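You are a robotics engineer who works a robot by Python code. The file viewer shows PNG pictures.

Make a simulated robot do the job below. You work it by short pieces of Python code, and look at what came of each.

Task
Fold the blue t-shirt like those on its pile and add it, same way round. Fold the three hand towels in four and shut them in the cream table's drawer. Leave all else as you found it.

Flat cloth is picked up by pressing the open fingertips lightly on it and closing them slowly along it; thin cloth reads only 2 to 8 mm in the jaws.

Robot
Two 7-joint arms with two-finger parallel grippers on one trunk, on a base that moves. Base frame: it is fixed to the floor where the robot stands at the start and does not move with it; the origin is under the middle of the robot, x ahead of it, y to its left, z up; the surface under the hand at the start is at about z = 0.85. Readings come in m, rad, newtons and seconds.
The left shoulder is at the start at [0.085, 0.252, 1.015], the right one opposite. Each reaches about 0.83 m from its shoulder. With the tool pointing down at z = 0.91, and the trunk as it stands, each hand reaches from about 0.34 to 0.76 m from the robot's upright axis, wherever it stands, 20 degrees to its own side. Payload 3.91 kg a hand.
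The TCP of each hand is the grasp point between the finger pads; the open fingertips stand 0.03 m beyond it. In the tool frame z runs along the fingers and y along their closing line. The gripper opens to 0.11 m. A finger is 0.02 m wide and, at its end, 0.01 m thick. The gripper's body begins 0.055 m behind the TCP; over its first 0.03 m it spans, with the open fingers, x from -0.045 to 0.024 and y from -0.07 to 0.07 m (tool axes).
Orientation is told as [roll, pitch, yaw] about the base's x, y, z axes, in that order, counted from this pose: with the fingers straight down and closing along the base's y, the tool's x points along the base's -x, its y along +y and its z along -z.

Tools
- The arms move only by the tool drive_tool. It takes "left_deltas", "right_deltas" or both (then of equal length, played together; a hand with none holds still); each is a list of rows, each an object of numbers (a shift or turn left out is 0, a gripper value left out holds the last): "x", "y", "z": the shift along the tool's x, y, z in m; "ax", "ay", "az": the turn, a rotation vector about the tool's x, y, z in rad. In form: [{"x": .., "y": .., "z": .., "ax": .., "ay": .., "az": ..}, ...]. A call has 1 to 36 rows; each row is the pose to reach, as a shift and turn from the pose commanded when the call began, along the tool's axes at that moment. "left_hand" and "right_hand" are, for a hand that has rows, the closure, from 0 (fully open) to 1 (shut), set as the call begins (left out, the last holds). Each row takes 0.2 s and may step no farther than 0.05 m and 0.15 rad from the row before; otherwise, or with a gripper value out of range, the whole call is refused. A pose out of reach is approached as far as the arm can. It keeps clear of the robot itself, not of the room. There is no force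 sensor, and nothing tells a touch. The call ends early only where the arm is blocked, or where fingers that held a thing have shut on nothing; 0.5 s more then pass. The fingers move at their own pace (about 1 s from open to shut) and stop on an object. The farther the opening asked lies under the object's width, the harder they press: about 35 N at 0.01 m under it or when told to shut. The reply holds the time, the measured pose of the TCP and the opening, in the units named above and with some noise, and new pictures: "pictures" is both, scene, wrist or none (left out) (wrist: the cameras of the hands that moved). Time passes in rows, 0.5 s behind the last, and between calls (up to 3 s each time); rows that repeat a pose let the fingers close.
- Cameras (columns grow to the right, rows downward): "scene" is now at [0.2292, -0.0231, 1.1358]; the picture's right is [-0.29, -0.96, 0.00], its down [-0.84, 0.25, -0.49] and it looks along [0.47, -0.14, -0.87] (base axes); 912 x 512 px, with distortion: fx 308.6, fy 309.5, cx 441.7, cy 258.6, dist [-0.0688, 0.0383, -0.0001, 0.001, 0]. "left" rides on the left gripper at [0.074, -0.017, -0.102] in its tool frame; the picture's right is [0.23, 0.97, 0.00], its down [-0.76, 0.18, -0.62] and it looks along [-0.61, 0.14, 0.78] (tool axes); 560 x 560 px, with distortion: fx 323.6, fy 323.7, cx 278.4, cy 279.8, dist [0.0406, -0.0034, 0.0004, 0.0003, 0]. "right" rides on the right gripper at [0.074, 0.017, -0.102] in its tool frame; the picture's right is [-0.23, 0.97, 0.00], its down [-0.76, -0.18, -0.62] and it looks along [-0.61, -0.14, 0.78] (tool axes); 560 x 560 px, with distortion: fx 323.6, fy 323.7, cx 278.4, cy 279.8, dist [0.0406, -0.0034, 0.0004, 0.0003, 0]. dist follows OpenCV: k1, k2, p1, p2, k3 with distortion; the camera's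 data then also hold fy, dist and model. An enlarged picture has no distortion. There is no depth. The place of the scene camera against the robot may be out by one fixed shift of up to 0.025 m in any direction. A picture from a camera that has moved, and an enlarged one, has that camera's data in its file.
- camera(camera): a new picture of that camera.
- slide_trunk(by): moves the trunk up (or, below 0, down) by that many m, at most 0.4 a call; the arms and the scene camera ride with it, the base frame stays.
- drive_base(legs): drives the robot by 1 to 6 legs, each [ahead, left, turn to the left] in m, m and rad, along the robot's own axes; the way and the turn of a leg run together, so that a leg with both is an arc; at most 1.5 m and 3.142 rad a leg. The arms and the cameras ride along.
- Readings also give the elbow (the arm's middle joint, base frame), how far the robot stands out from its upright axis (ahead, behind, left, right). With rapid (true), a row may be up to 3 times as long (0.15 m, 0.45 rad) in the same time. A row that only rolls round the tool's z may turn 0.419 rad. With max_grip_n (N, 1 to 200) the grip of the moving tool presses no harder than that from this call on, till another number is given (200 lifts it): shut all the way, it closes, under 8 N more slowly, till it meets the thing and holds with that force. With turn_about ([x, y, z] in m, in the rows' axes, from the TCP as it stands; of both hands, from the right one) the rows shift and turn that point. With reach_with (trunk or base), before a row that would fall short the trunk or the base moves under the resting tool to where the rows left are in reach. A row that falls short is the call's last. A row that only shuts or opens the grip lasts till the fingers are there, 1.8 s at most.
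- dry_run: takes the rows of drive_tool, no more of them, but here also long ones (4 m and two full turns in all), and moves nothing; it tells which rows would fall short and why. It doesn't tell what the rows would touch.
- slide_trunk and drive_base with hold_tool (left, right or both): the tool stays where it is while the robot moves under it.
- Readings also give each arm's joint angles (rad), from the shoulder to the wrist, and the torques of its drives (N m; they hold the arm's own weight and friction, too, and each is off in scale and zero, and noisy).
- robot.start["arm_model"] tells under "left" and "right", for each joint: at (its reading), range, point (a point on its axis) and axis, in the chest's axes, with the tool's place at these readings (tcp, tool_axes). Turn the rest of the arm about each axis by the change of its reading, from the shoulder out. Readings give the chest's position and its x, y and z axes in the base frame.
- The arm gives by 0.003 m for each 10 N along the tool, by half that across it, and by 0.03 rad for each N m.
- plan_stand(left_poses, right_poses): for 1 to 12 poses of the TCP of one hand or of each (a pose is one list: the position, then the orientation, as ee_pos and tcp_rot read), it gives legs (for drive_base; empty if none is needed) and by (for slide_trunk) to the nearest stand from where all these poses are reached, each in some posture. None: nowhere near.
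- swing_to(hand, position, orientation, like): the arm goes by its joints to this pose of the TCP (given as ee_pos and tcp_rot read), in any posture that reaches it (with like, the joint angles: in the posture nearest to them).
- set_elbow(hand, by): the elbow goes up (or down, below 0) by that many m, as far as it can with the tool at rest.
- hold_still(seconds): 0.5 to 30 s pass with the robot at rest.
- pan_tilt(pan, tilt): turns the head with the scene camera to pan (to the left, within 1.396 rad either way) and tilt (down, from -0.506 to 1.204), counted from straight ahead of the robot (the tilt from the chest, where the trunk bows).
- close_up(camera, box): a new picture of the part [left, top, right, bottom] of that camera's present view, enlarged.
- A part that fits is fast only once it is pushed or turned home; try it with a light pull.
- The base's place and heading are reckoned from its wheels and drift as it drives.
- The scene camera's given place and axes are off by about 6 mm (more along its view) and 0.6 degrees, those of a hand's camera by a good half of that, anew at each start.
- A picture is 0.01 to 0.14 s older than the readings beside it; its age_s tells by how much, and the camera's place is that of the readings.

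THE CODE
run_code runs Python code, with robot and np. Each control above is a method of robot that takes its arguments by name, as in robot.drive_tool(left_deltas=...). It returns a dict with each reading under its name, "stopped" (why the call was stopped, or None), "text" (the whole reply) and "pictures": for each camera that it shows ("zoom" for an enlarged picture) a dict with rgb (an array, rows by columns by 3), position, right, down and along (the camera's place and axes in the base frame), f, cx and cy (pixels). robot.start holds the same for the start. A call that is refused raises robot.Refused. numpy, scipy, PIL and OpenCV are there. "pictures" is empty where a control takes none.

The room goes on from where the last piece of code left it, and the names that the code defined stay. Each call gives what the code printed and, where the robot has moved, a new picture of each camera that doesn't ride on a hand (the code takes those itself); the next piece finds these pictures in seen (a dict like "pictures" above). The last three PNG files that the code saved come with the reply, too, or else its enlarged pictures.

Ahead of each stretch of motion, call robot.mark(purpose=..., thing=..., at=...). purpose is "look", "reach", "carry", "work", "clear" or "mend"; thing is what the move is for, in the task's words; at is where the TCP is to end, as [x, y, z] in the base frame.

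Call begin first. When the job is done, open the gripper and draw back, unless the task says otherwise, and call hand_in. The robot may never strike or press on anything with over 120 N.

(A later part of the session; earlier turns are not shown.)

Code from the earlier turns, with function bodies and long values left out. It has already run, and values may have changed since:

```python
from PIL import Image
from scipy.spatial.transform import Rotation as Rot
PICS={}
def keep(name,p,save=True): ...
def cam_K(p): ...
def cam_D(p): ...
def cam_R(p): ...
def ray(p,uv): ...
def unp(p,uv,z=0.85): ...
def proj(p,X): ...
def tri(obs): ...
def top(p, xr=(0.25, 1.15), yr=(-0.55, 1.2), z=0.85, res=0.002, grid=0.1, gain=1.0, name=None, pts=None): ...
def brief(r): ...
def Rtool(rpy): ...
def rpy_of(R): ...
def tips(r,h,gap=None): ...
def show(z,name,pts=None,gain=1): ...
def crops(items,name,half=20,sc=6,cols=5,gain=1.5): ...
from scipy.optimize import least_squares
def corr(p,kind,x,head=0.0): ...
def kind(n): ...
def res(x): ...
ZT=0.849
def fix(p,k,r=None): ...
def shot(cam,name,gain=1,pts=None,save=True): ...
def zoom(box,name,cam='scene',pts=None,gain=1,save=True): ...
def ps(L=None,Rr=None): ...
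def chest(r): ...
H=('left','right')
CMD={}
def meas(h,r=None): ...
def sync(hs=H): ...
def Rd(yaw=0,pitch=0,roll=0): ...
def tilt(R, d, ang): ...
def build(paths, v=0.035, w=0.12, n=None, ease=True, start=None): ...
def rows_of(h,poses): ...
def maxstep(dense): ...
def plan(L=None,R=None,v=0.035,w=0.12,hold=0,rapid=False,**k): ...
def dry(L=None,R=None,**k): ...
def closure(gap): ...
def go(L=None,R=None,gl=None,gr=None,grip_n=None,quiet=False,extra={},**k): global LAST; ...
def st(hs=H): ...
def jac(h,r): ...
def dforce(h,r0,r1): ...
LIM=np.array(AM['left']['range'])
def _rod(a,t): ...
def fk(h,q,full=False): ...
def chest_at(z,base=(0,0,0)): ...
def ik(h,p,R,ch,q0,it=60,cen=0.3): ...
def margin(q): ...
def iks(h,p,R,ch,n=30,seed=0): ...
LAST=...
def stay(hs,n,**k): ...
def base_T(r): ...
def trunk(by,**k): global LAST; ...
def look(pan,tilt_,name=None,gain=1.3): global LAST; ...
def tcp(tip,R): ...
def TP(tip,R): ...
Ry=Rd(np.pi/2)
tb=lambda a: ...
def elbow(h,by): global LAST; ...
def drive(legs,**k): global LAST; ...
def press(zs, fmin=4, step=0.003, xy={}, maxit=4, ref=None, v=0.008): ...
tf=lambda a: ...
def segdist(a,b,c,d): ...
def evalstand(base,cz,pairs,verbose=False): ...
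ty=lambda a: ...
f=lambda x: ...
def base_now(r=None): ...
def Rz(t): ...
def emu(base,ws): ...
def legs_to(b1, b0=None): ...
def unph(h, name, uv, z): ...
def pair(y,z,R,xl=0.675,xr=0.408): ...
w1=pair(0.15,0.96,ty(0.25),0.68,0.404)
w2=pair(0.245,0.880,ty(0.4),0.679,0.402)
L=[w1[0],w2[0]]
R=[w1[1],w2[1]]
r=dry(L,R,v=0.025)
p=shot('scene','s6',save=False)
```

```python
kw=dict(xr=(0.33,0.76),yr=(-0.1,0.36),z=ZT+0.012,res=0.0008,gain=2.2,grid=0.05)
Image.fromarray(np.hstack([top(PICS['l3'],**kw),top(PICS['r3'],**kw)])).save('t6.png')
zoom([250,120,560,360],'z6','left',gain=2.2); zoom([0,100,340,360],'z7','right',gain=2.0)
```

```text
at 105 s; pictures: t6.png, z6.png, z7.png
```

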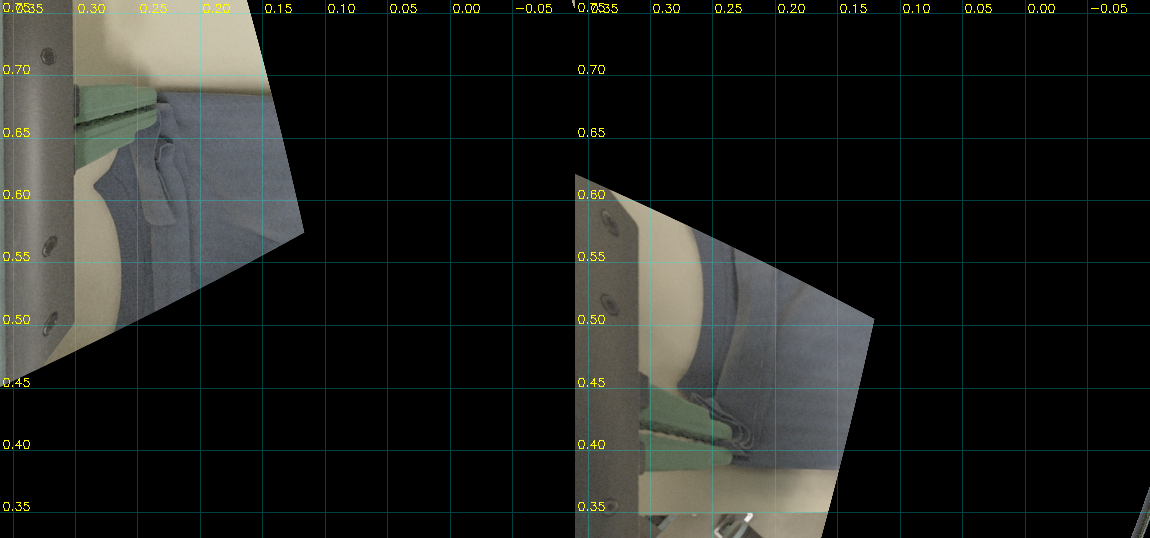

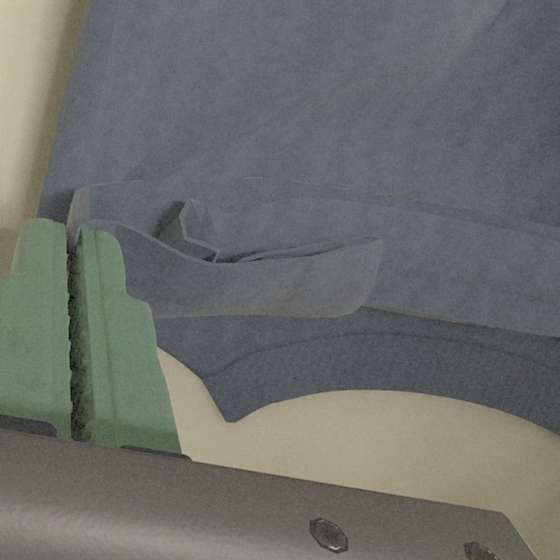

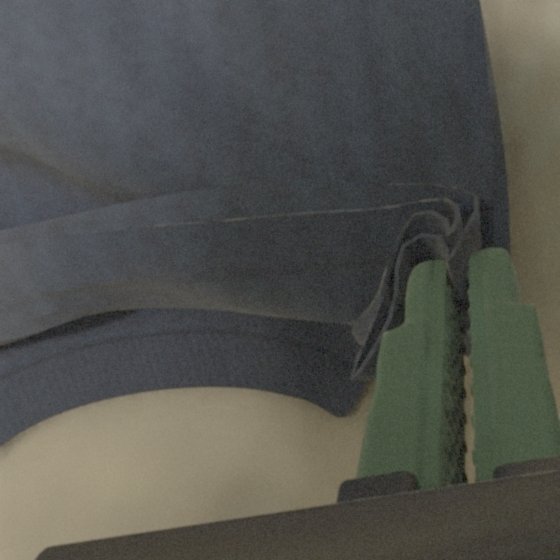

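```python
w1=pair(0.232,0.870,ty(0.4),0.668,0.415)
w2=pair(0.250,0.885,ty(0.25),0.668,0.415); w3=pair(0.235,0.96,ty(0.0),0.668,0.415)
r=dry([w1[0],w2[0],w3[0]],[w1[1],w2[1],w3[1]],v=0.02)
if 'every row' in r['text']:
    go([w1[0]],[w1[1]],v=0.012,ease=False,quiet=True)
    robot.mark(purpose='clear',thing='blue t-shirt',at=[0.415,0.23,0.995])
    stay(H,2,gl=0.03,gr=0.03,quiet=True)
    go([w2[0],w3[0]],[w2[1],w3[1]],v=0.025)
    for h in H: shot(h,h[0]+'3',gain=2)
    Image.fromarray(np.hstack([top(PICS['l3'],**kw),top(PICS['r3'],**kw)])).save('t6.png')
```

```text
9 rows; every row is in reach
left [0.667  0.2354 0.9926] err mm [-1.   0.4  2.6] rot err [-0.002 -0.005  0.007] gap 0.0304 q [ 2.26  0.79 -1.68  1.91 -1.42  1.56  0.21] elbow [0.7  0.54 1.18]
right [0.4171 0.2317 0.9932] err mm [ 2.1  1.7 -1.8] rot err [-0.003  0.007 -0.004] gap 0.0302 q [ 2.14  0.04 -1.47  2.08  1.71 -1.63 -0.19] elbow [ 0.33 -0.06  1.16]
t 108.7 base [0.1604, 0.366, -0.663] chest [0.2007, 0.3391, 1.1396]
at 109 s; pictures: scene, l3.png, r3.png, t6.png
```

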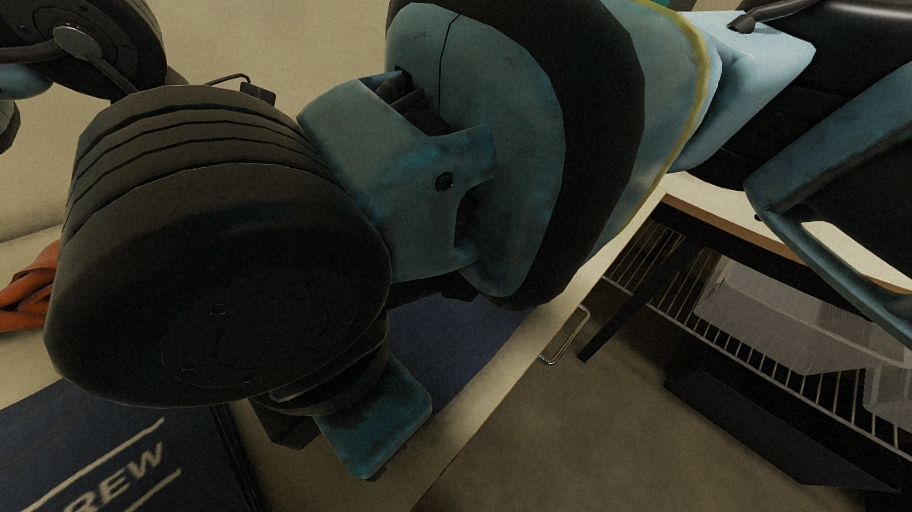

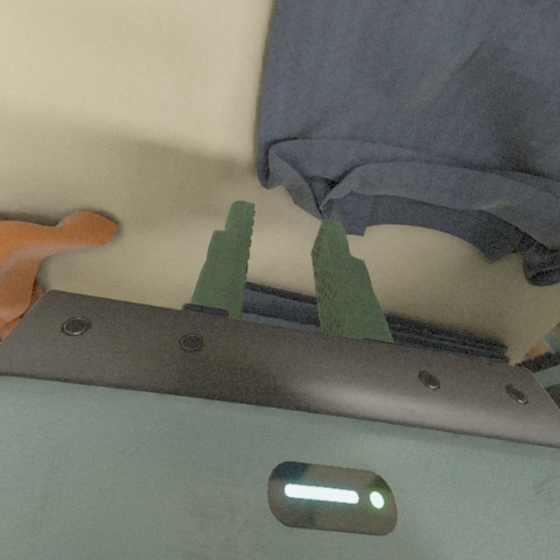

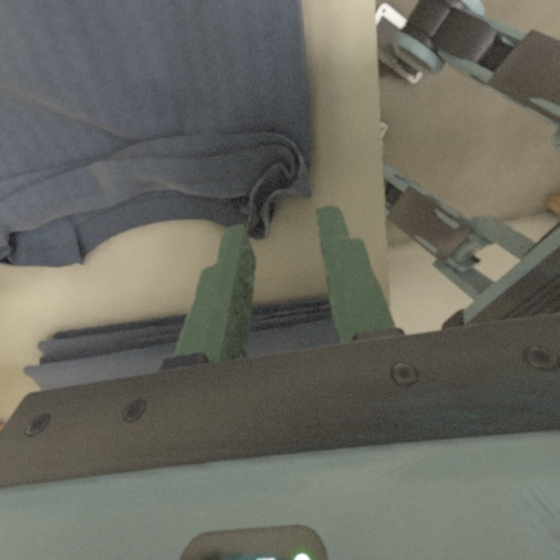

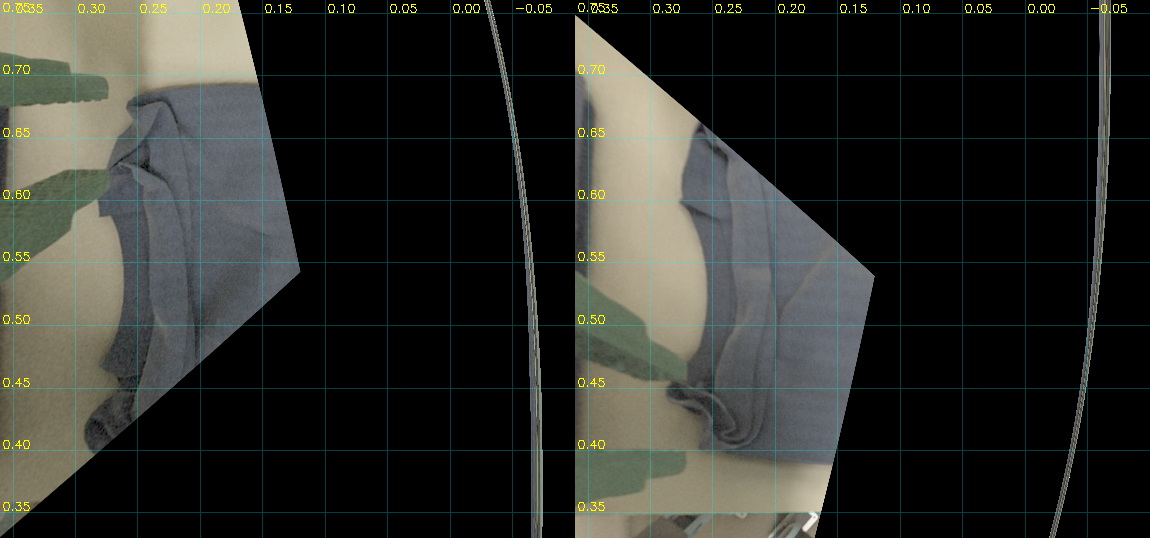

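```python
def turnposes(c,ang,zl,zr,r=0.117):
    D=Rz(ang); c=np.r_[c,0]
    return (c+D@[r,0,0]+[0,0,zl],Rd(ang)),(c+D@[-r,0,0]+[0,0,zr],Rd(ang))
b=(0.04,0.13,-0.3)
seq=[turnposes([0.5425,0.10],0,0.92,0.92),turnposes([0.5425,0.10],0,0.883,0.888)]+[turnposes(c,a,0.883,0.888) for c,a in(([0.535,0.088],0.4),([0.53,0.08],0.8),([0.52,0.08],1.2),([0.50,0.08],np.pi/2),([0.468,0.08],np.pi/2))]
print(evalstand(b,1.14,[dict(zip(H,x)) for x in seq],True)[:2])
r=dry(emu(b,[x[0] for x in seq]),emu(b,[x[1] for x in seq]),v=0.045,w=0.14)
if 'every row' in r['text']:
    robot.mark(purpose='reach',thing='folded blue t-shirt, to turn it on the table',at=[0.425,0.10,0.89])
    drive([legs_to(b)])
```

```text
left [0.66 0.1  0.92] [ 2.07  0.44 -1.68  1.3  -1.52  1.48 -1.98] el [0.51 0.37 1.14] wrist in chest [0.51 0.15 0.23]
right [0.426 0.1   0.92 ] [ 2.1  -0.   -1.68  1.73  1.6  -1.45  1.43] el [ 0.35 -0.2   1.14] wrist in chest [0.31 0.09 0.12]
left [0.66  0.1   0.883] [ 2.01  0.43 -1.69  1.29 -1.57  1.43 -1.99] el [0.51 0.37 1.12] wrist in chest [0.52 0.15 0.19]
right [0.426 0.1   0.888] [ 2.02 -0.01 -1.71  1.72  1.53 -1.44  1.43] el [ 0.35 -0.2   1.12] wrist in chest [0.32 0.09 0.1 ]
left [0.643 0.134 0.883] [ 2.01  0.55 -1.69  1.45 -1.59  1.43 -1.54] el [0.51 0.41 1.12] wrist in chest [0.5  0.18 0.18]
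right [0.427 0.042 0.888] [ 2.02  0.16 -1.71  1.83  1.51 -1.44  0.97] el [ 0.34 -0.25  1.12] wrist in chest [0.34 0.03 0.1 ]
left [0.612 0.164 0.883] [ 2.    0.68 -1.68  1.65 -1.62  1.44 -1.06] el [0.5  0.45 1.12] wrist in chest [0.47 0.2  0.16]
right [ 0.448 -0.004  0.888] [ 2.02  0.27 -1.7   1.81  1.51 -1.44  0.45] el [ 0.32 -0.28  1.12] wrist in chest [ 0.37 -0.01  0.12]
left [0.562 0.189 0.883] [ 1.99  0.8  -1.68  1.89 -1.65  1.45 -0.54] el [0.48 0.48 1.11] wrist in chest [0.42 0.21 0.14]
right [ 0.478 -0.029  0.888] [ 2.01  0.29 -1.68  1.71  1.52 -1.45 -0.08] el [ 0.32 -0.29  1.12] wrist in chest [ 0.4  -0.02  0.14]
left [0.5   0.197 0.883] [ 1.97  0.86 -1.67  2.13 -1.7   1.46  0.01] el [0.47 0.5  1.11] wrist in chest [0.36 0.2  0.11]
right [ 0.5   -0.037  0.888] [ 2.    0.28 -1.67  1.62  1.52 -1.46 -0.52] el [ 0.32 -0.29  1.11] wrist in chest [ 0.42 -0.02  0.15]
left [0.468 0.197 0.883] [ 1.96  0.86 -1.68  2.23 -1.72  1.47  0.11] el [0.47 0.5  1.11] wrist in chest [0.34 0.19 0.1 ]
right [ 0.468 -0.037  0.888] [ 2.    0.33 -1.67  1.76  1.5  -1.46 -0.43] el [ 0.31 -0.3   1.11] wrist in chest [ 0.39 -0.03  0.13]
(np.float64(0.28105850693301404), np.float64(0.20490473770870454))
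29 rows; every row is in reach
left [0.5642 0.1891 0.9923] err mm [-1.1  0.   2.6] rot err [ 0.001 -0.005  0.007] gap 0.0304 q [ 2.26  0.79 -1.68  1.92 -1.42  1.56  0.21] elbow [0.49 0.49 1.18]
right [0.3313 0.0973 0.993 ] err mm [ 1.4  2.3 -1.8] rot err [-0.005  0.005 -0.003] gap 0.0302 q [ 2.14  0.04 -1.47  2.08  1.71 -1.63 -0.19] elbow [ 0.35 -0.21  1.16]
t 111.8 base [0.0461, 0.134, -0.302] chest [0.0912, 0.1212, 1.1394]
at 112 s; pictures: scene
```

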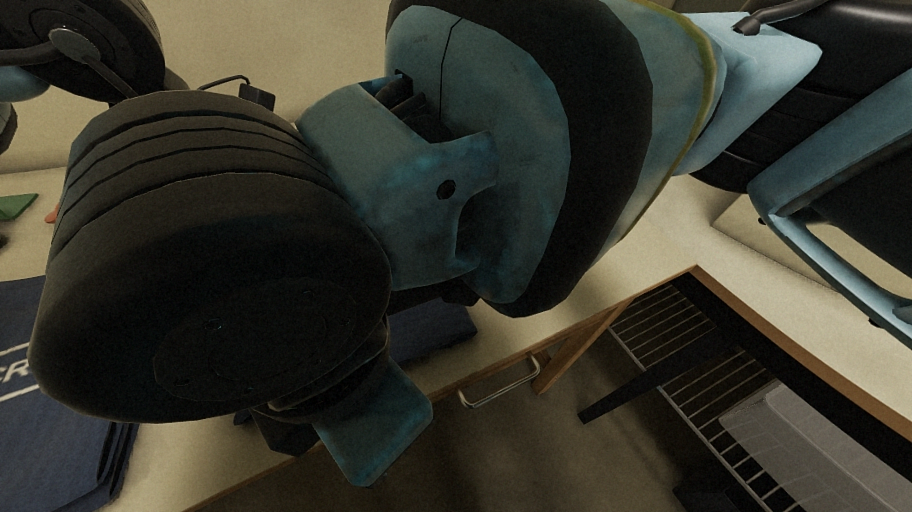

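```python
l,r_=turnposes([0.5425,0.10],0,0.95,0.95)
r=dry([l],[r_],w=0.14)
if 'every row' in r['text']:
    go([l],[r_],w=0.14,gl=0.11,gr=0.11)
    for h in H: shot(h,h[0]+'3',gain=2)
    kw=dict(xr=(0.3,0.76),yr=(-0.12,0.38),z=ZT+0.012,res=0.001,gain=2.2,grid=0.05)
    p=shot('scene','s6',save=False)
    Image.fromarray(np.hstack([top(PICS['l3'],**kw),top(PICS['r3'],**kw),top(p,**kw)])).save('t6.png')
```

```text
16 rows; every row is in reach
left [0.6598 0.1004 0.9537] err mm [0.3 0.4 3.7] rot err [-0.001 -0.004  0.008] gap 0.1096 q [ 2.1   0.45 -1.63  1.33 -1.51  1.55 -1.95] elbow [0.52 0.37 1.15]
right [0.4269 0.1007 0.9479] err mm [ 1.4  0.7 -2.1] rot err [-0.007  0.005 -0.007] gap 0.1096 q [ 2.12  0.01 -1.61  1.75  1.63 -1.52  1.44] elbow [ 0.36 -0.2   1.15]
t 115.5 base [0.046, 0.1338, -0.302] chest [0.0907, 0.1208, 1.1402]
at 115 s; pictures: scene, l3.png, r3.png, t6.png
```

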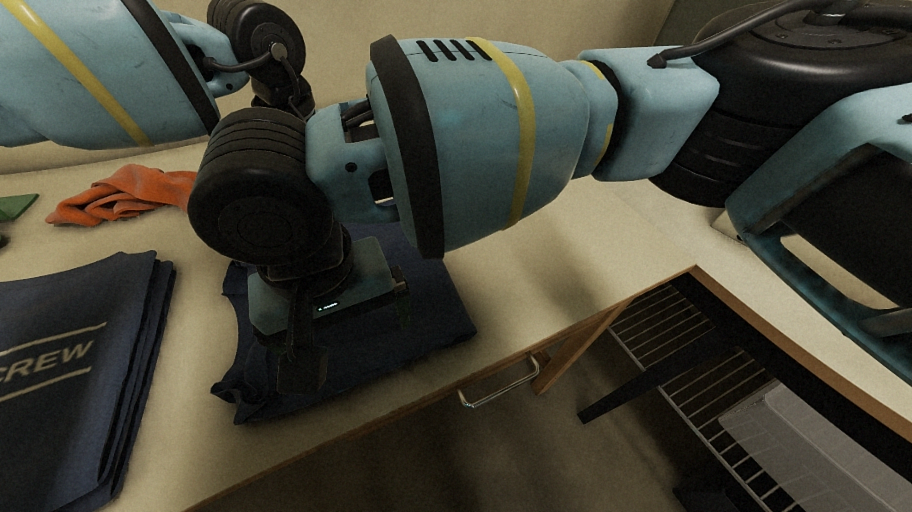

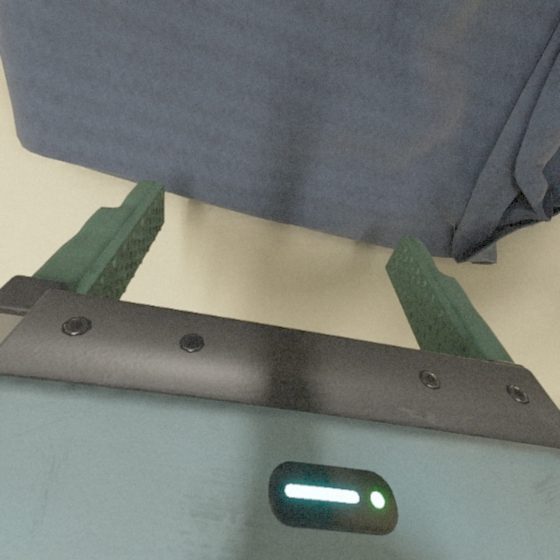

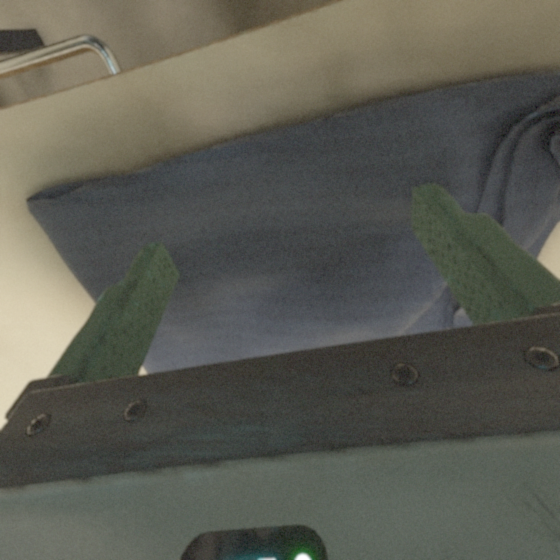

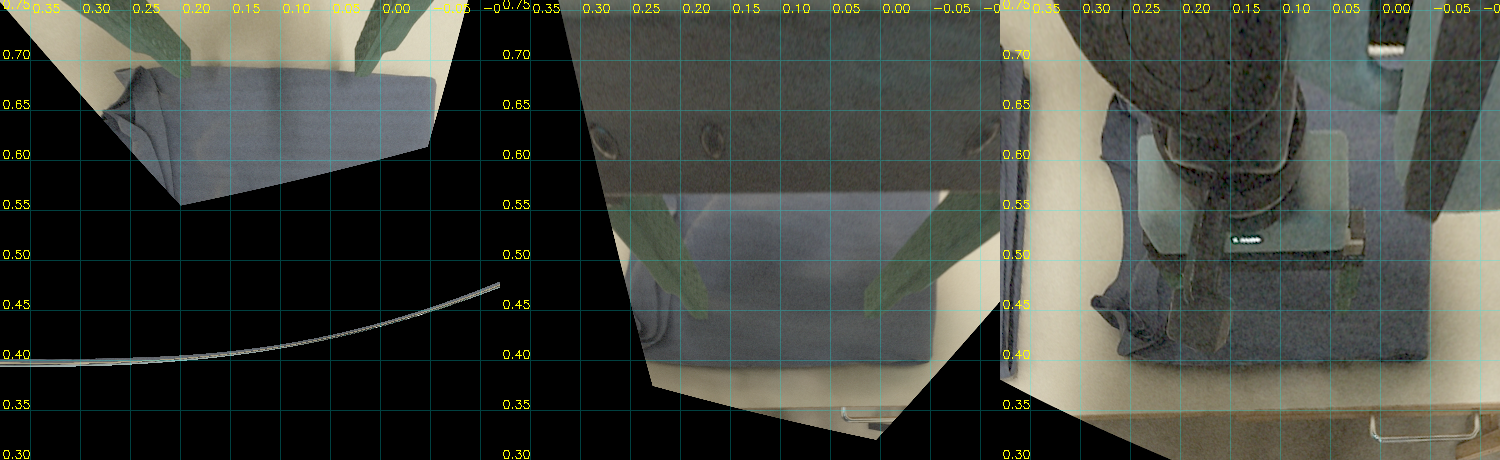

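```python
c0=[0.5425,0.10]
l,r_=turnposes(c0,0,0.905,0.908,r=0.11); go([l],[r_],v=0.025,quiet=True); r0=LAST
ok=press({'left':0.882,'right':0.890},fmin=3)
zl,zr=CMD['left'][0][2],CMD['right'][0][2]
if ok:
    robot.mark(purpose='work',thing='folded blue t-shirt: turn it collar end to the table edge',at=[0.468,-0.03,zr])
    seq=[turnposes(c,a,zl,zr,r=0.11) for c,a in(([0.539,0.094],0.2),([0.535,0.088],0.4),([0.532,0.084],0.6))]
    go([x[0] for x in seq],[x[1] for x in seq],v=0.02,w=0.09)
    for h in H: shot(h,h[0]+'3',gain=2); print(dforce(h,r0,LAST))
```

```text
{'left': ([-0.8, -0.3, 3.8], 0.8865, 0.882), 'right': ([-0.0, 1.1, 8.6], 0.8907, 0.89)}
left [0.6222 0.1459 0.8862] err mm [-0.6 -0.2  4.2] rot err [ 0.001 -0.005  0.011] gap 0.1096 q [ 2.02  0.61 -1.7   1.6  -1.6   1.43 -1.24] elbow [0.51 0.43 1.12]
right [0.4416 0.024  0.8908] err mm [0.4 2.1 0.8] rot err [-0.     0.006 -0.008] gap 0.1096 q [ 2.05  0.21 -1.72  1.82  1.54 -1.42  0.72] elbow [ 0.34 -0.26  1.13]
t 120.0 base [0.046, 0.1338, -0.302] chest [0.0901, 0.1211, 1.1405]
[0.7294 0.3827 5.4565]
[-1.3996  2.2776  7.3777]
at 121 s; pictures: scene, l3.png, r3.png
```

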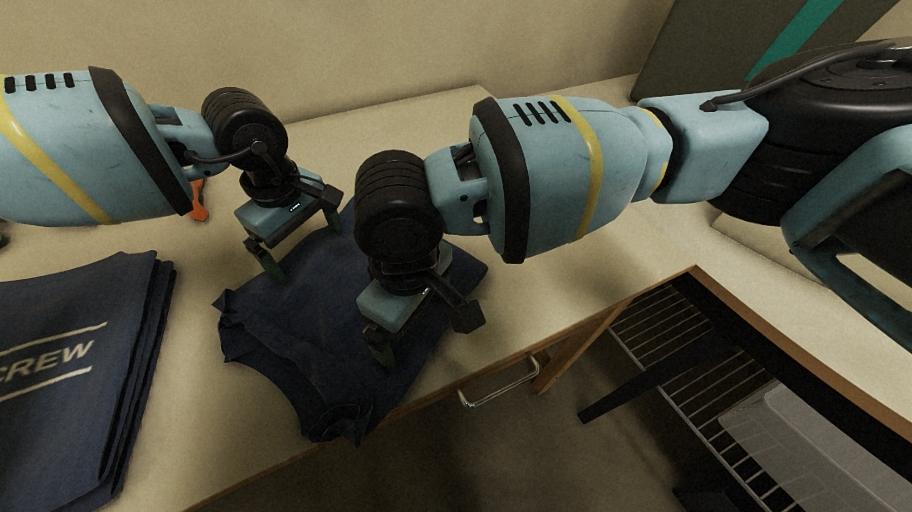

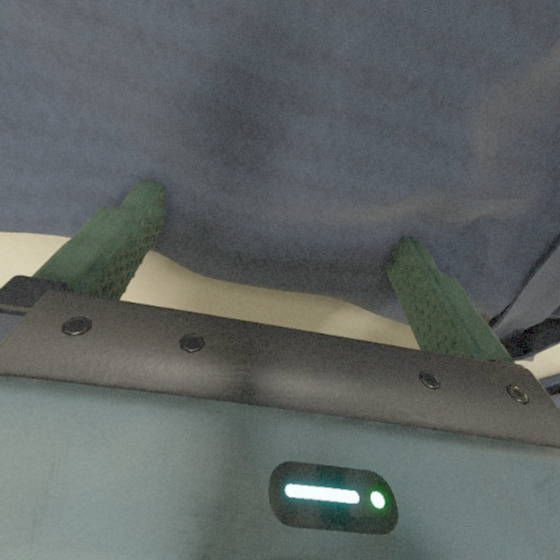

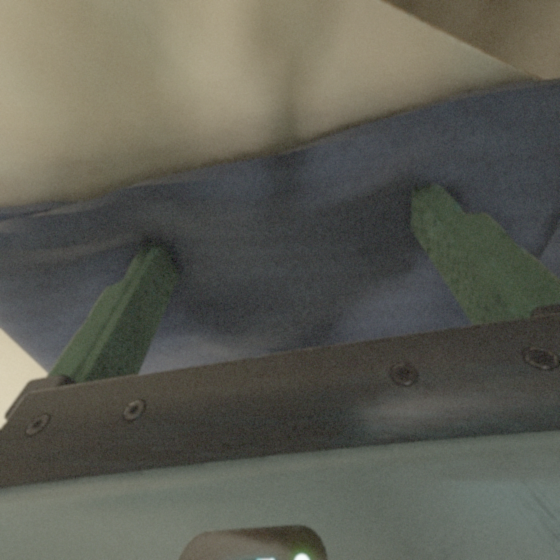

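```python
seq=[turnposes(c,a,zl,zr,r=0.11) for c,a in(([0.53,0.08],0.8),([0.526,0.08],1.0),([0.52,0.08],1.2),([0.512,0.08],1.4),([0.498,0.08],np.pi/2),([0.468,0.08],np.pi/2))]
go([x[0] for x in seq],[x[1] for x in seq],v=0.02,w=0.09)
for h in H: shot(h,h[0]+'3',gain=2); print(dforce(h,r0,LAST))
kw=dict(xr=(0.22,0.72),yr=(-0.16,0.38),z=ZT+0.012,res=0.001,gain=2.2,grid=0.05)
p=shot('scene','s6',save=False)
Image.fromarray(np.hstack([top(PICS['l3'],**kw),top(PICS['r3'],**kw),top(p,**kw)])).save('t6.png')
```

```text
left [0.4678 0.1893 0.8861] err mm [-0.2 -0.7  4.1] rot err [ 0.002 -0.009  0.01 ] gap 0.1096 q [ 2.03  0.82 -1.74  2.24 -1.7   1.44  0.18] elbow [0.49 0.49 1.12]
right [ 0.4695 -0.0288  0.8905] err mm [1.5 1.2 0.5] rot err [ 0.     0.002 -0.004] gap 0.1096 q [ 2.07  0.32 -1.74  1.78  1.56 -1.41 -0.41] elbow [ 0.32 -0.29  1.13]
t 127.3 base [0.046, 0.1338, -0.302] chest [0.0908, 0.1208, 1.1393]
[ 3.8306  2.7931 15.8992]
[2.4461 2.3596 4.7062]
at 129 s; pictures: scene, l3.png, r3.png, t6.png
```

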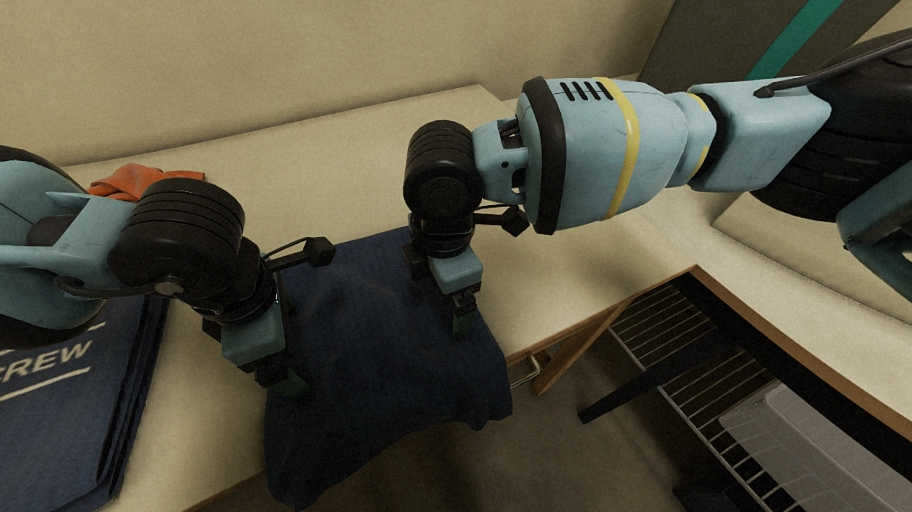

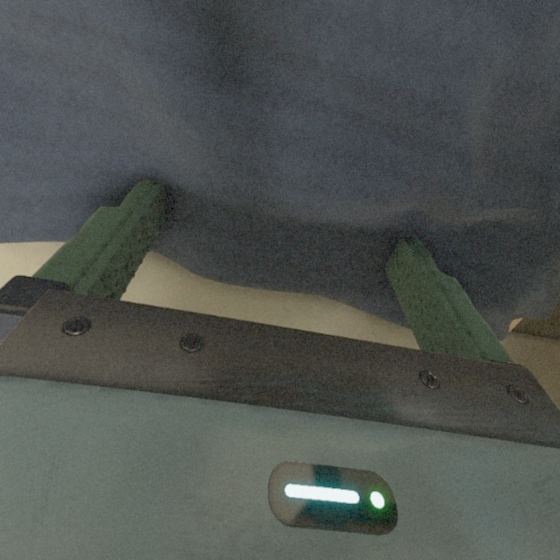

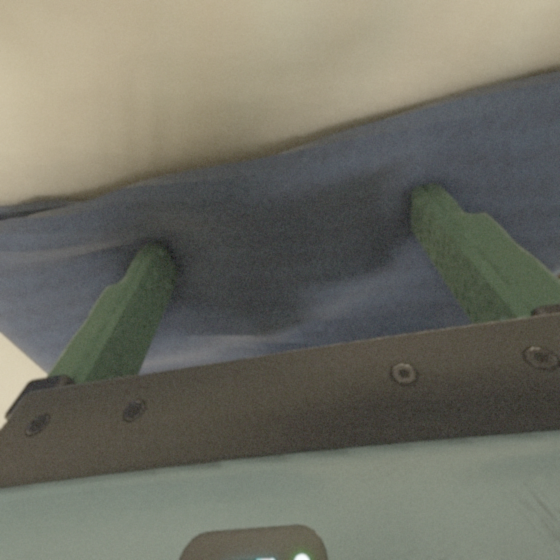

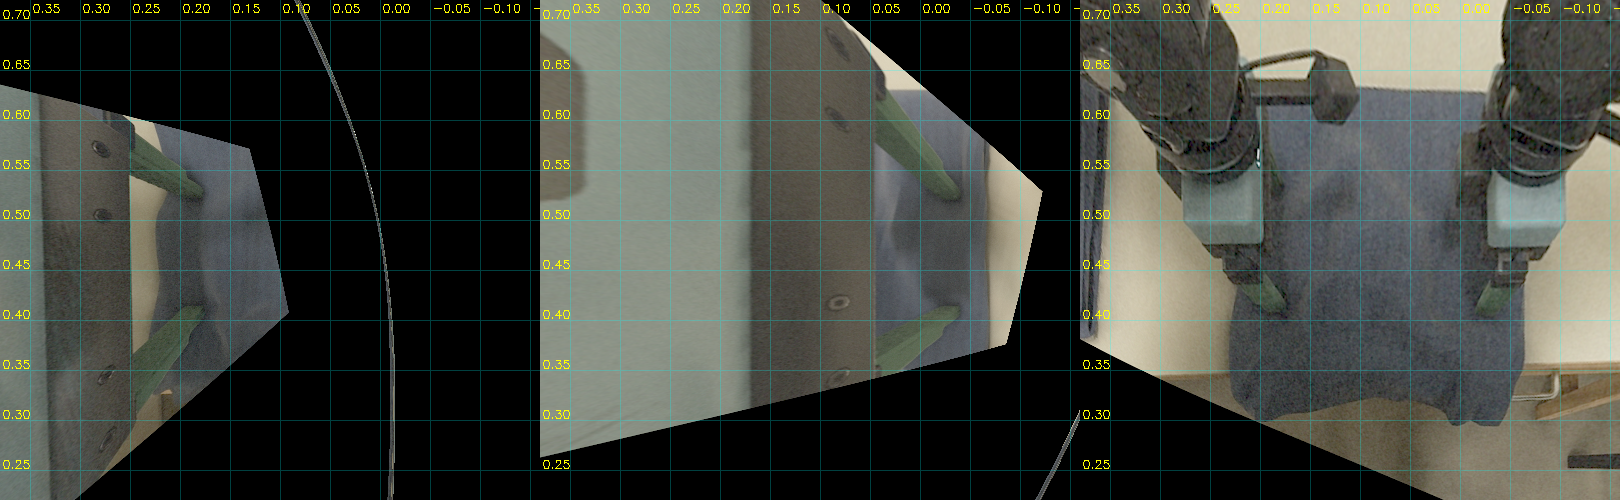

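```python
robot.mark(purpose='clear',thing='folded blue t-shirt',at=[0.468,-0.05,0.97])
go([([0.468,0.19,0.905],None),([0.468,0.21,0.97],None)],[([0.468,-0.03,0.91],None),([0.49,-0.09,0.97],None)],v=0.03,quiet=True)
robot.mark(purpose='reach',thing='folded blue t-shirt, both shoulders',at=[0.31,-0.03,0.855])
drive([legs_to((-0.21,0.08,0.0))])
p=shot('scene','s6',save=False)
top(p,**kw,name='t6')
```

```text
left [0.1739 0.276  0.9724] err mm [-1.5 -1.8  2.1] rot err [ 0.005 -0.009  0.006] gap 0.1096 q [ 2.17  0.89 -1.59  2.29 -1.48  1.58  0.14] elbow [0.09 0.57 1.16]
right [ 0.2864 -0.0008  0.9688] err mm [ 0.6  0.7 -1.5] rot err [-0.009  0.005 -0.002] gap 0.1096 q [ 2.17  0.44 -1.64  1.73  1.68 -1.55 -0.59] elbow [ 0.17 -0.28  1.17]
t 132.7 base [-0.2035, 0.0778, 0.003] chest [-0.1579, 0.0795, 1.1392]
at 133 s; pictures: scene, t6.png
```

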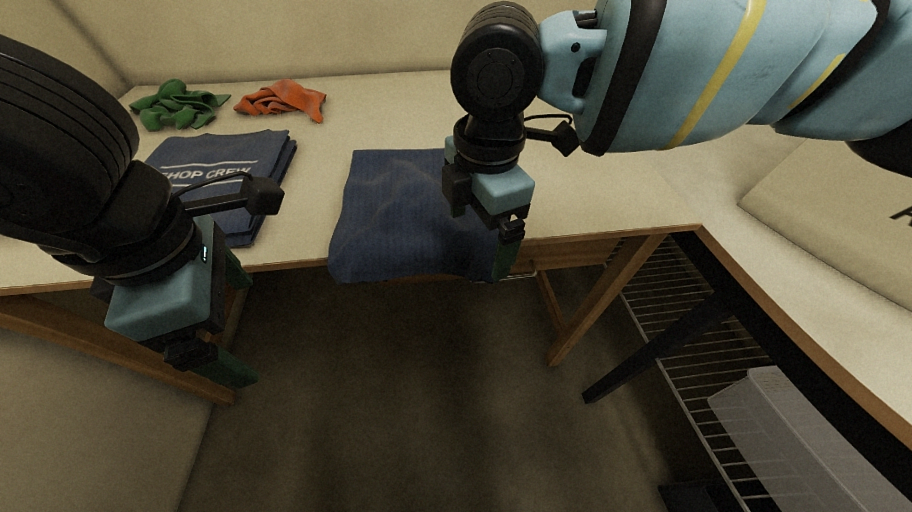

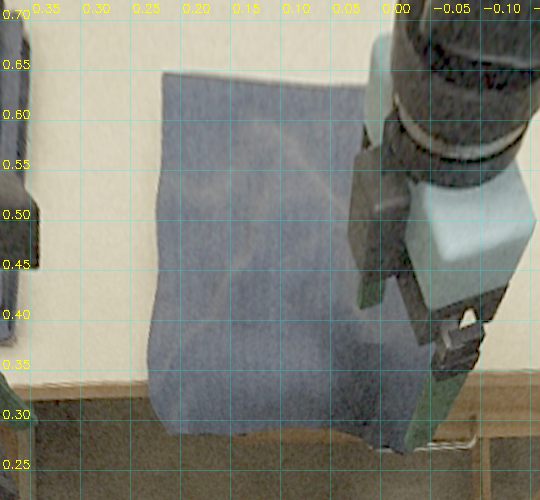

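```python
Rh=tilt(Ry,[1,0],1.45)
L=[TP([0.22,0.22,0.90],tf(0.7)),TP([0.255,0.195,0.835],Rh)]
R=[TP([0.27,-0.03,0.91],tf(0.7)),TP([0.255,-0.035,0.835],Rh)]
print(evalstand(base_now(),1.14,[dict(zip(H,x)) for x in zip(L,R)],True)[:2])
r=dry(L,R,w=0.14)
```

```text
left fail [0.2007 0.22   0.9229] 0.02234421848509871 [ 2.13  0.66 -1.92  2.49 -2.45  1.59  0.38]
(-1, 0)
13 rows; left hand would fall short: row 7, 8, 11, 12, 13 (row 7: joint 4 at its end (1 is at the shoulder); short by 0.012 m and 0.14 rad; another posture of the arm reaches the last pose; with reach_with the robot looks for a place from which the rows are in reach)
at 133 s; pictures: scene
```

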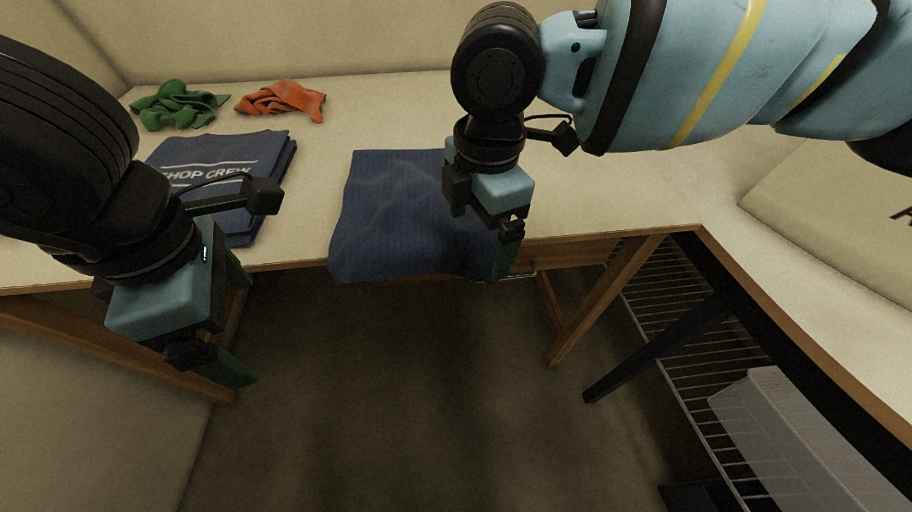

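```python
shot('right','r3',gain=2.2); zoom([310,220,560,310],'z6',gain=2.4)
for bx in(-0.27,-0.32):
    b=(bx,0.08,0)
    L=[TP([0.2,0.22,0.90],tf(0.7)),TP([0.255,0.195,0.83],Rh)]
    R=[TP([0.22,-0.03,0.91],tf(0.7)),TP([0.255,-0.035,0.83],Rh)]
    print(evalstand(b,1.14,[dict(zip(H,x)) for x in zip(L,R)],True)[:2])
    r=dry(emu(b,L),emu(b,R),w=0.14)
```

```text
left [0.181 0.22  0.923] [ 2.1   0.69 -1.87  2.38 -2.43  1.49  0.24] el [0.07 0.52 1.14] wrist in chest [0.28 0.14 0.07]
right [ 0.201 -0.03   0.933] [ 2.05  0.6  -1.77  2.28  0.76 -1.54  0.19] el [ 0.09 -0.33  1.13] wrist in chest [ 0.3  -0.11  0.08]
left fail [0.2252 0.195  0.8336] 0.10196193901113884 [ 2.15 -0.06 -2.55  2.04 -2.84  1.84  1.23]
(-1, 0)
13 rows; left hand would fall short: row 10, 11, 12, 13 (row 10: joint 3, 5 at its end (1 is at the shoulder); short by 0.003 m and 0.017 rad; another posture of the arm reaches the last pose; with reach_with the robot looks for a place from which the rows are in reach)
left [0.181 0.22  0.923] [ 2.09  0.68 -1.83  2.22 -2.4   1.4   0.11] el [0.02 0.52 1.13] wrist in chest [0.33 0.14 0.09]
right [ 0.201 -0.03   0.933] [ 2.04  0.59 -1.73  2.12  0.77 -1.44  0.06] el [ 0.04 -0.33  1.12] wrist in chest [ 0.34 -0.11  0.11]
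left fail [0.2252 0.195  0.8336] 0.10401917033832764 [ 2.17 -0.02 -2.55  1.91 -2.84  1.68  1.19]
(-1, 0)
13 rows; left hand would fall short: row 10, 11, 12, 13 (row 10: joint 3, 5 at its end (1 is at the shoulder); short by 0.004 m and 0.035 rad; another posture of the arm reaches the last pose; with reach_with the robot looks for a place from which the rows are in reach)
at 133 s; pictures: scene, r3.png, z6.png
```

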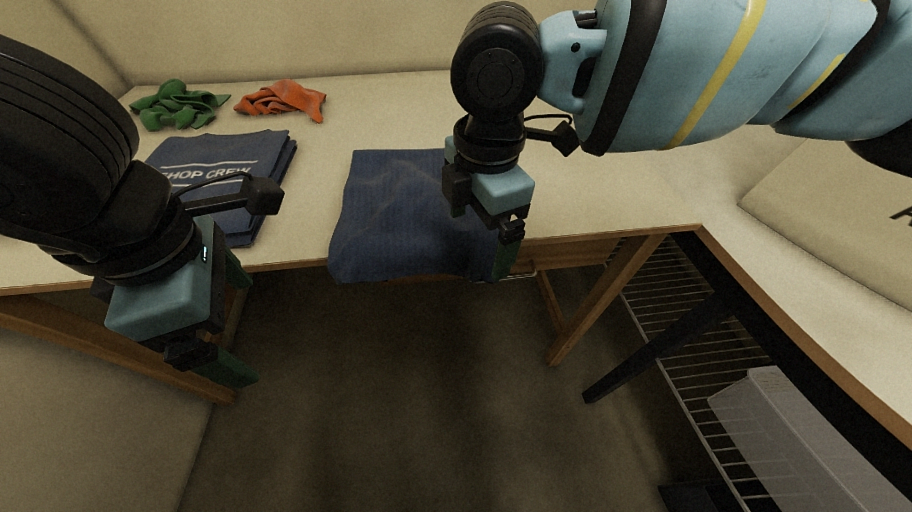

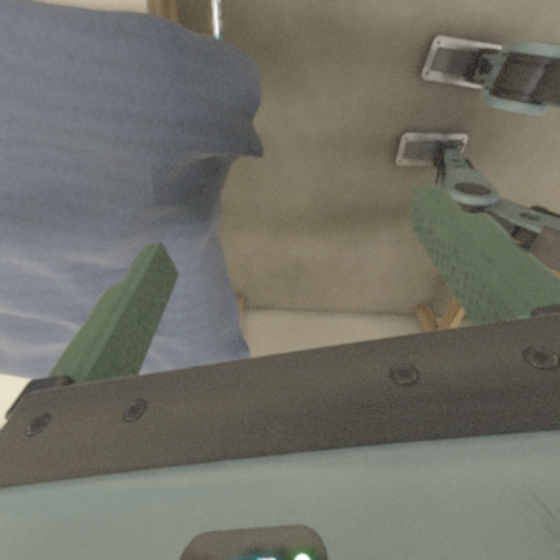

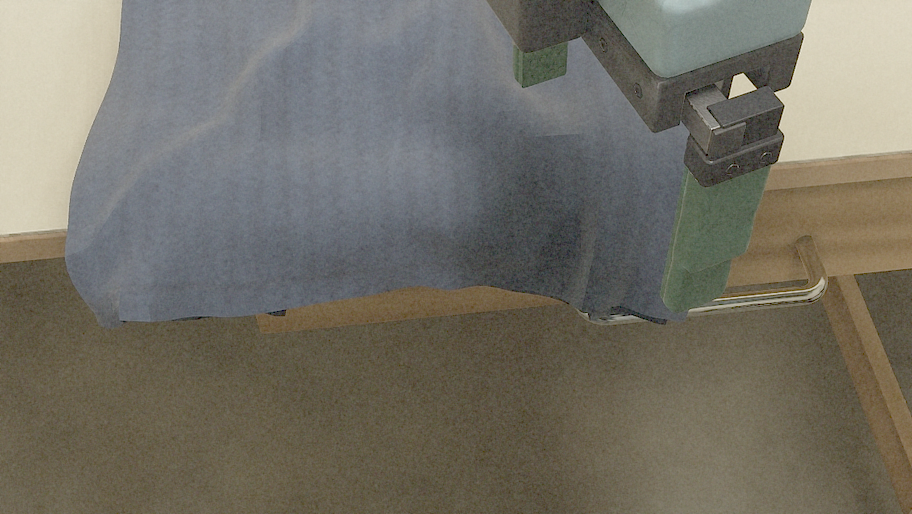

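```python
Ryl=Rd(-np.pi/2); Rhl=tilt(Ryl,[1,0],1.45)
drive([[-0.07,0,0]])
ch=chest(LAST); pl=tcp([0.235,0.20,0.835],Rhl)
q1,e,el=ik('left',pl,Rhl,ch,[1.6,0.6,-1.5,2.0,0.3,-1.3,1.0],it=100); print(q1,e,el)
q0=np.array(LAST['left_joint angles'])
for u in np.linspace(0,1,9):
    p,R_,P,A=fk('left',q0+u*(q1-q0),True); print(ch[0]+ch[1]@(p+0.03*R_[:,2]),ch[0]+ch[1]@P[5])
R=[TP([0.22,-0.03,0.91],tf(0.7)),TP([0.24,-0.035,0.835],Rh)]
r=dry(R=R,w=0.14)
```

```text
left [0.1062 0.2764 0.972 ] err mm [-1.5 -1.8  2.1] rot err [ 0.007 -0.007  0.005] gap 0.1096 q [ 2.17  0.89 -1.59  2.29 -1.48  1.58  0.14] elbow [0.02 0.57 1.16]
right [ 0.2187 -0.0002  0.968 ] err mm [ 0.6  0.7 -1.5] rot err [-0.009  0.006 -0.003] gap 0.1096 q [ 2.17  0.44 -1.64  1.73  1.68 -1.55 -0.58] elbow [ 0.1  -0.29  1.17]
t 134.2 base [-0.2726, 0.0824, -0.003] chest [-0.2254, 0.0798, 1.1393]
[ 0.602   0.4528 -0.9174  2.0886 -0.9331 -1.0711 -0.309 ] 2.846578436347079e-16 [-0.152   0.4561  0.825 ]
[0.1062 0.2769 0.9417] [0.1047 0.2756 1.1617]
[0.0809 0.178  0.922 ] [0.1104 0.2605 1.1239]
[0.0618 0.0918 0.9366] [0.1111 0.2464 1.0853]
[0.0648 0.0306 0.9734] [0.1069 0.2338 1.0466]
[0.0966 0.0028 1.0111] [0.0982 0.2228 1.0082]
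[0.1511 0.0115 1.0264] [0.0849 0.2138 0.9703]
[0.2094 0.0539 1.002 ] [0.0671 0.2069 0.933 ]
[0.2455 0.121  0.934 ] [0.0445 0.2023 0.8966]
[0.235 0.2   0.835] [0.0166 0.2    0.8614]
13 rows; every row is in reach
at 134 s; pictures: scene
```

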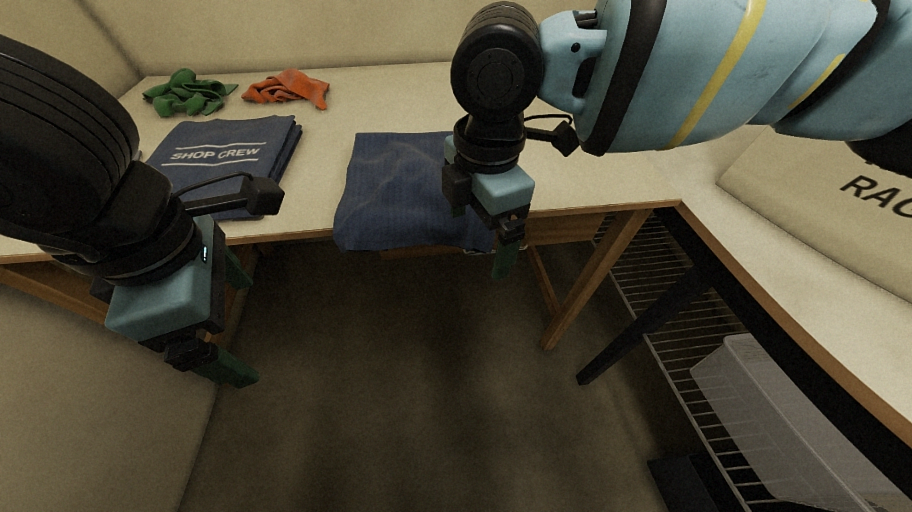

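```python
def ik_el(h,p,R,ch,q0,zel):
    # posture with a wanted elbow height
    c,Rc=ch
    def f(q):
        pp,RR,P,A=fk(h,q,True)
        return np.r_[(c+Rc@pp-p)*100,30*Rot.from_matrix(R@(Rc@RR).T).as_rotvec(),((c+Rc@P[3])[2]-zel)*3]
    so=least_squares(f,np.clip(q0,LIM[:,0]+0.06,LIM[:,1]-0.06),bounds=(LIM[:,0]+0.05,LIM[:,1]-0.05)); return so.x,np.abs(so.fun).max()
q1,e=ik_el('left',pl,Rhl,ch,[1.5,0.5,-1.6,2.1,0.1,-1.3,0.3],1.0); print(q1,e)
R=[TP([0.22,-0.07,0.91],tf(0.7)),TP([0.235,-0.10,0.835],Rh)]
r=dry(R=R,w=0.14)
if 'every row' in r['text']:
    go(R=R,w=0.14,gr=0.08)
    try:
        r=robot.swing_to(hand='left',position=pl.tolist(),orientation=rpy_of(Rhl).tolist(),like=q1.tolist()); LAST=r; CMD['left']=(pl,Rhl); st()
    except robot.Refused as e: print(e)
    for h in H: shot(h,h[0]+'3',gain=2)
```

```text
[ 1.6584  0.5066 -2.1204  2.089  -0.5022 -1.7624  0.4395] 1.2005136853526731e-14
13 rows; every row is in reach
right [ 0.204  -0.1006  0.8387] err mm [-1.2 -0.6  0.1] rot err [-0.008  0.005 -0.002] gap 0.0792 q [ 1.64  0.72 -2.11  2.16 -0.6  -1.64  0.43] elbow [ 0.03 -0.37  1.01]
t 137.3 base [-0.2729, 0.0824, -0.003] chest [-0.2259, 0.0798, 1.1386]
left [0.205  0.2004 0.8386] err mm [-0.2  0.4 -0. ] rot err [ 0.    -0.001  0.002] gap 0.1096 q [ 1.61  0.53 -2.06  2.09 -0.54 -1.74  0.39] elbow [0.06 0.48 0.99]
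right [ 0.2041 -0.1004  0.8386] err mm [-1.1 -0.4 -0. ] rot err [-0.009  0.008 -0.002] gap 0.0792 q [ 1.64  0.72 -2.11  2.16 -0.6  -1.64  0.43] elbow [ 0.03 -0.37  1.01]
t 142.8 base [-0.2729, 0.0824, -0.003] chest [-0.226, 0.0798, 1.139]
at 143 s; pictures: scene, l3.png, r3.png
```

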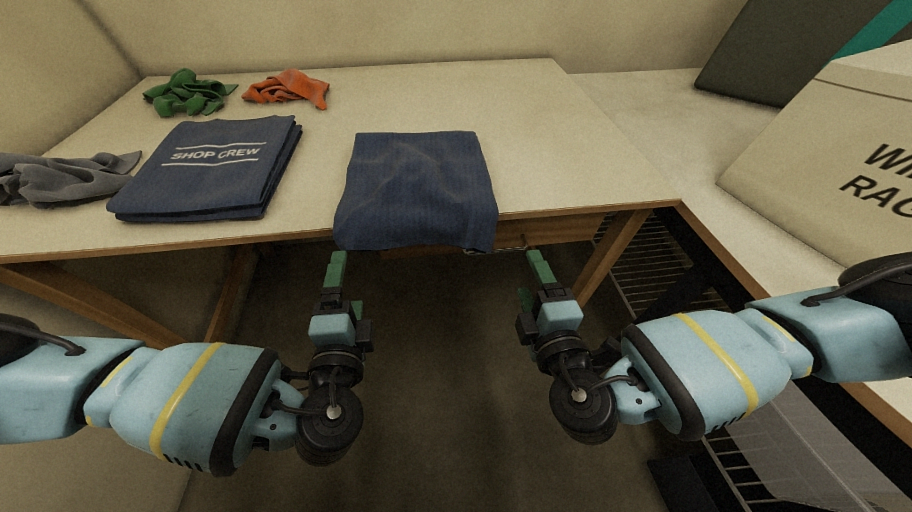

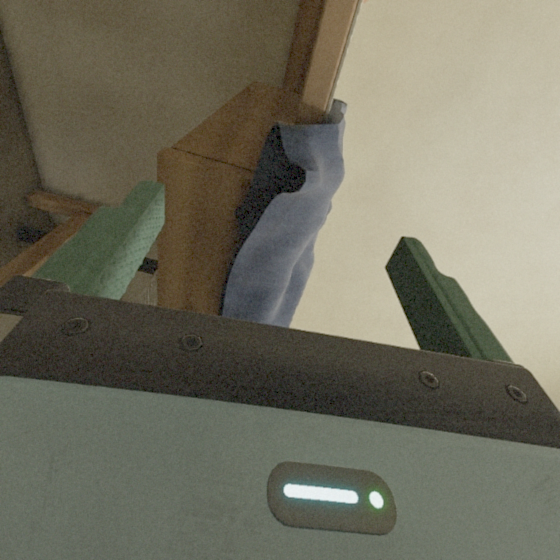

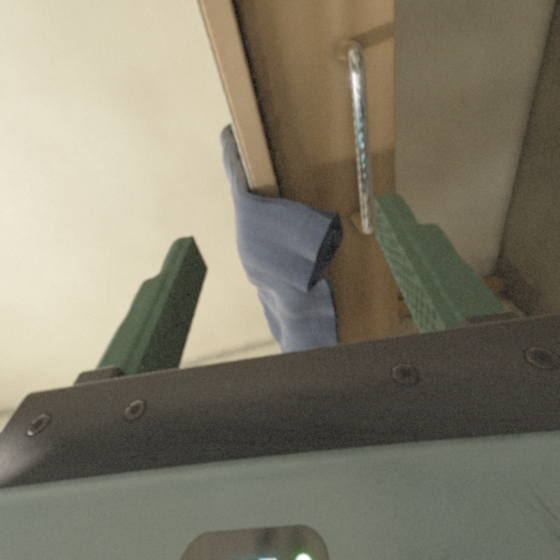

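```python
def rotsave(name,k,gain):
    im=PICS[name]['rgb']; im=(255*(im/255.)**(1/gain)).astype(np.uint8); Image.fromarray(im).save(name+'.png')
zoom([200,90,380,300],'l4','left',gain=2.6); zoom([210,160,400,350],'r4','right',gain=2.4); zoom([320,180,540,270],'z6',gain=2.4)
```

```text
at 143 s; pictures: l4.png, r4.png, z6.png
```

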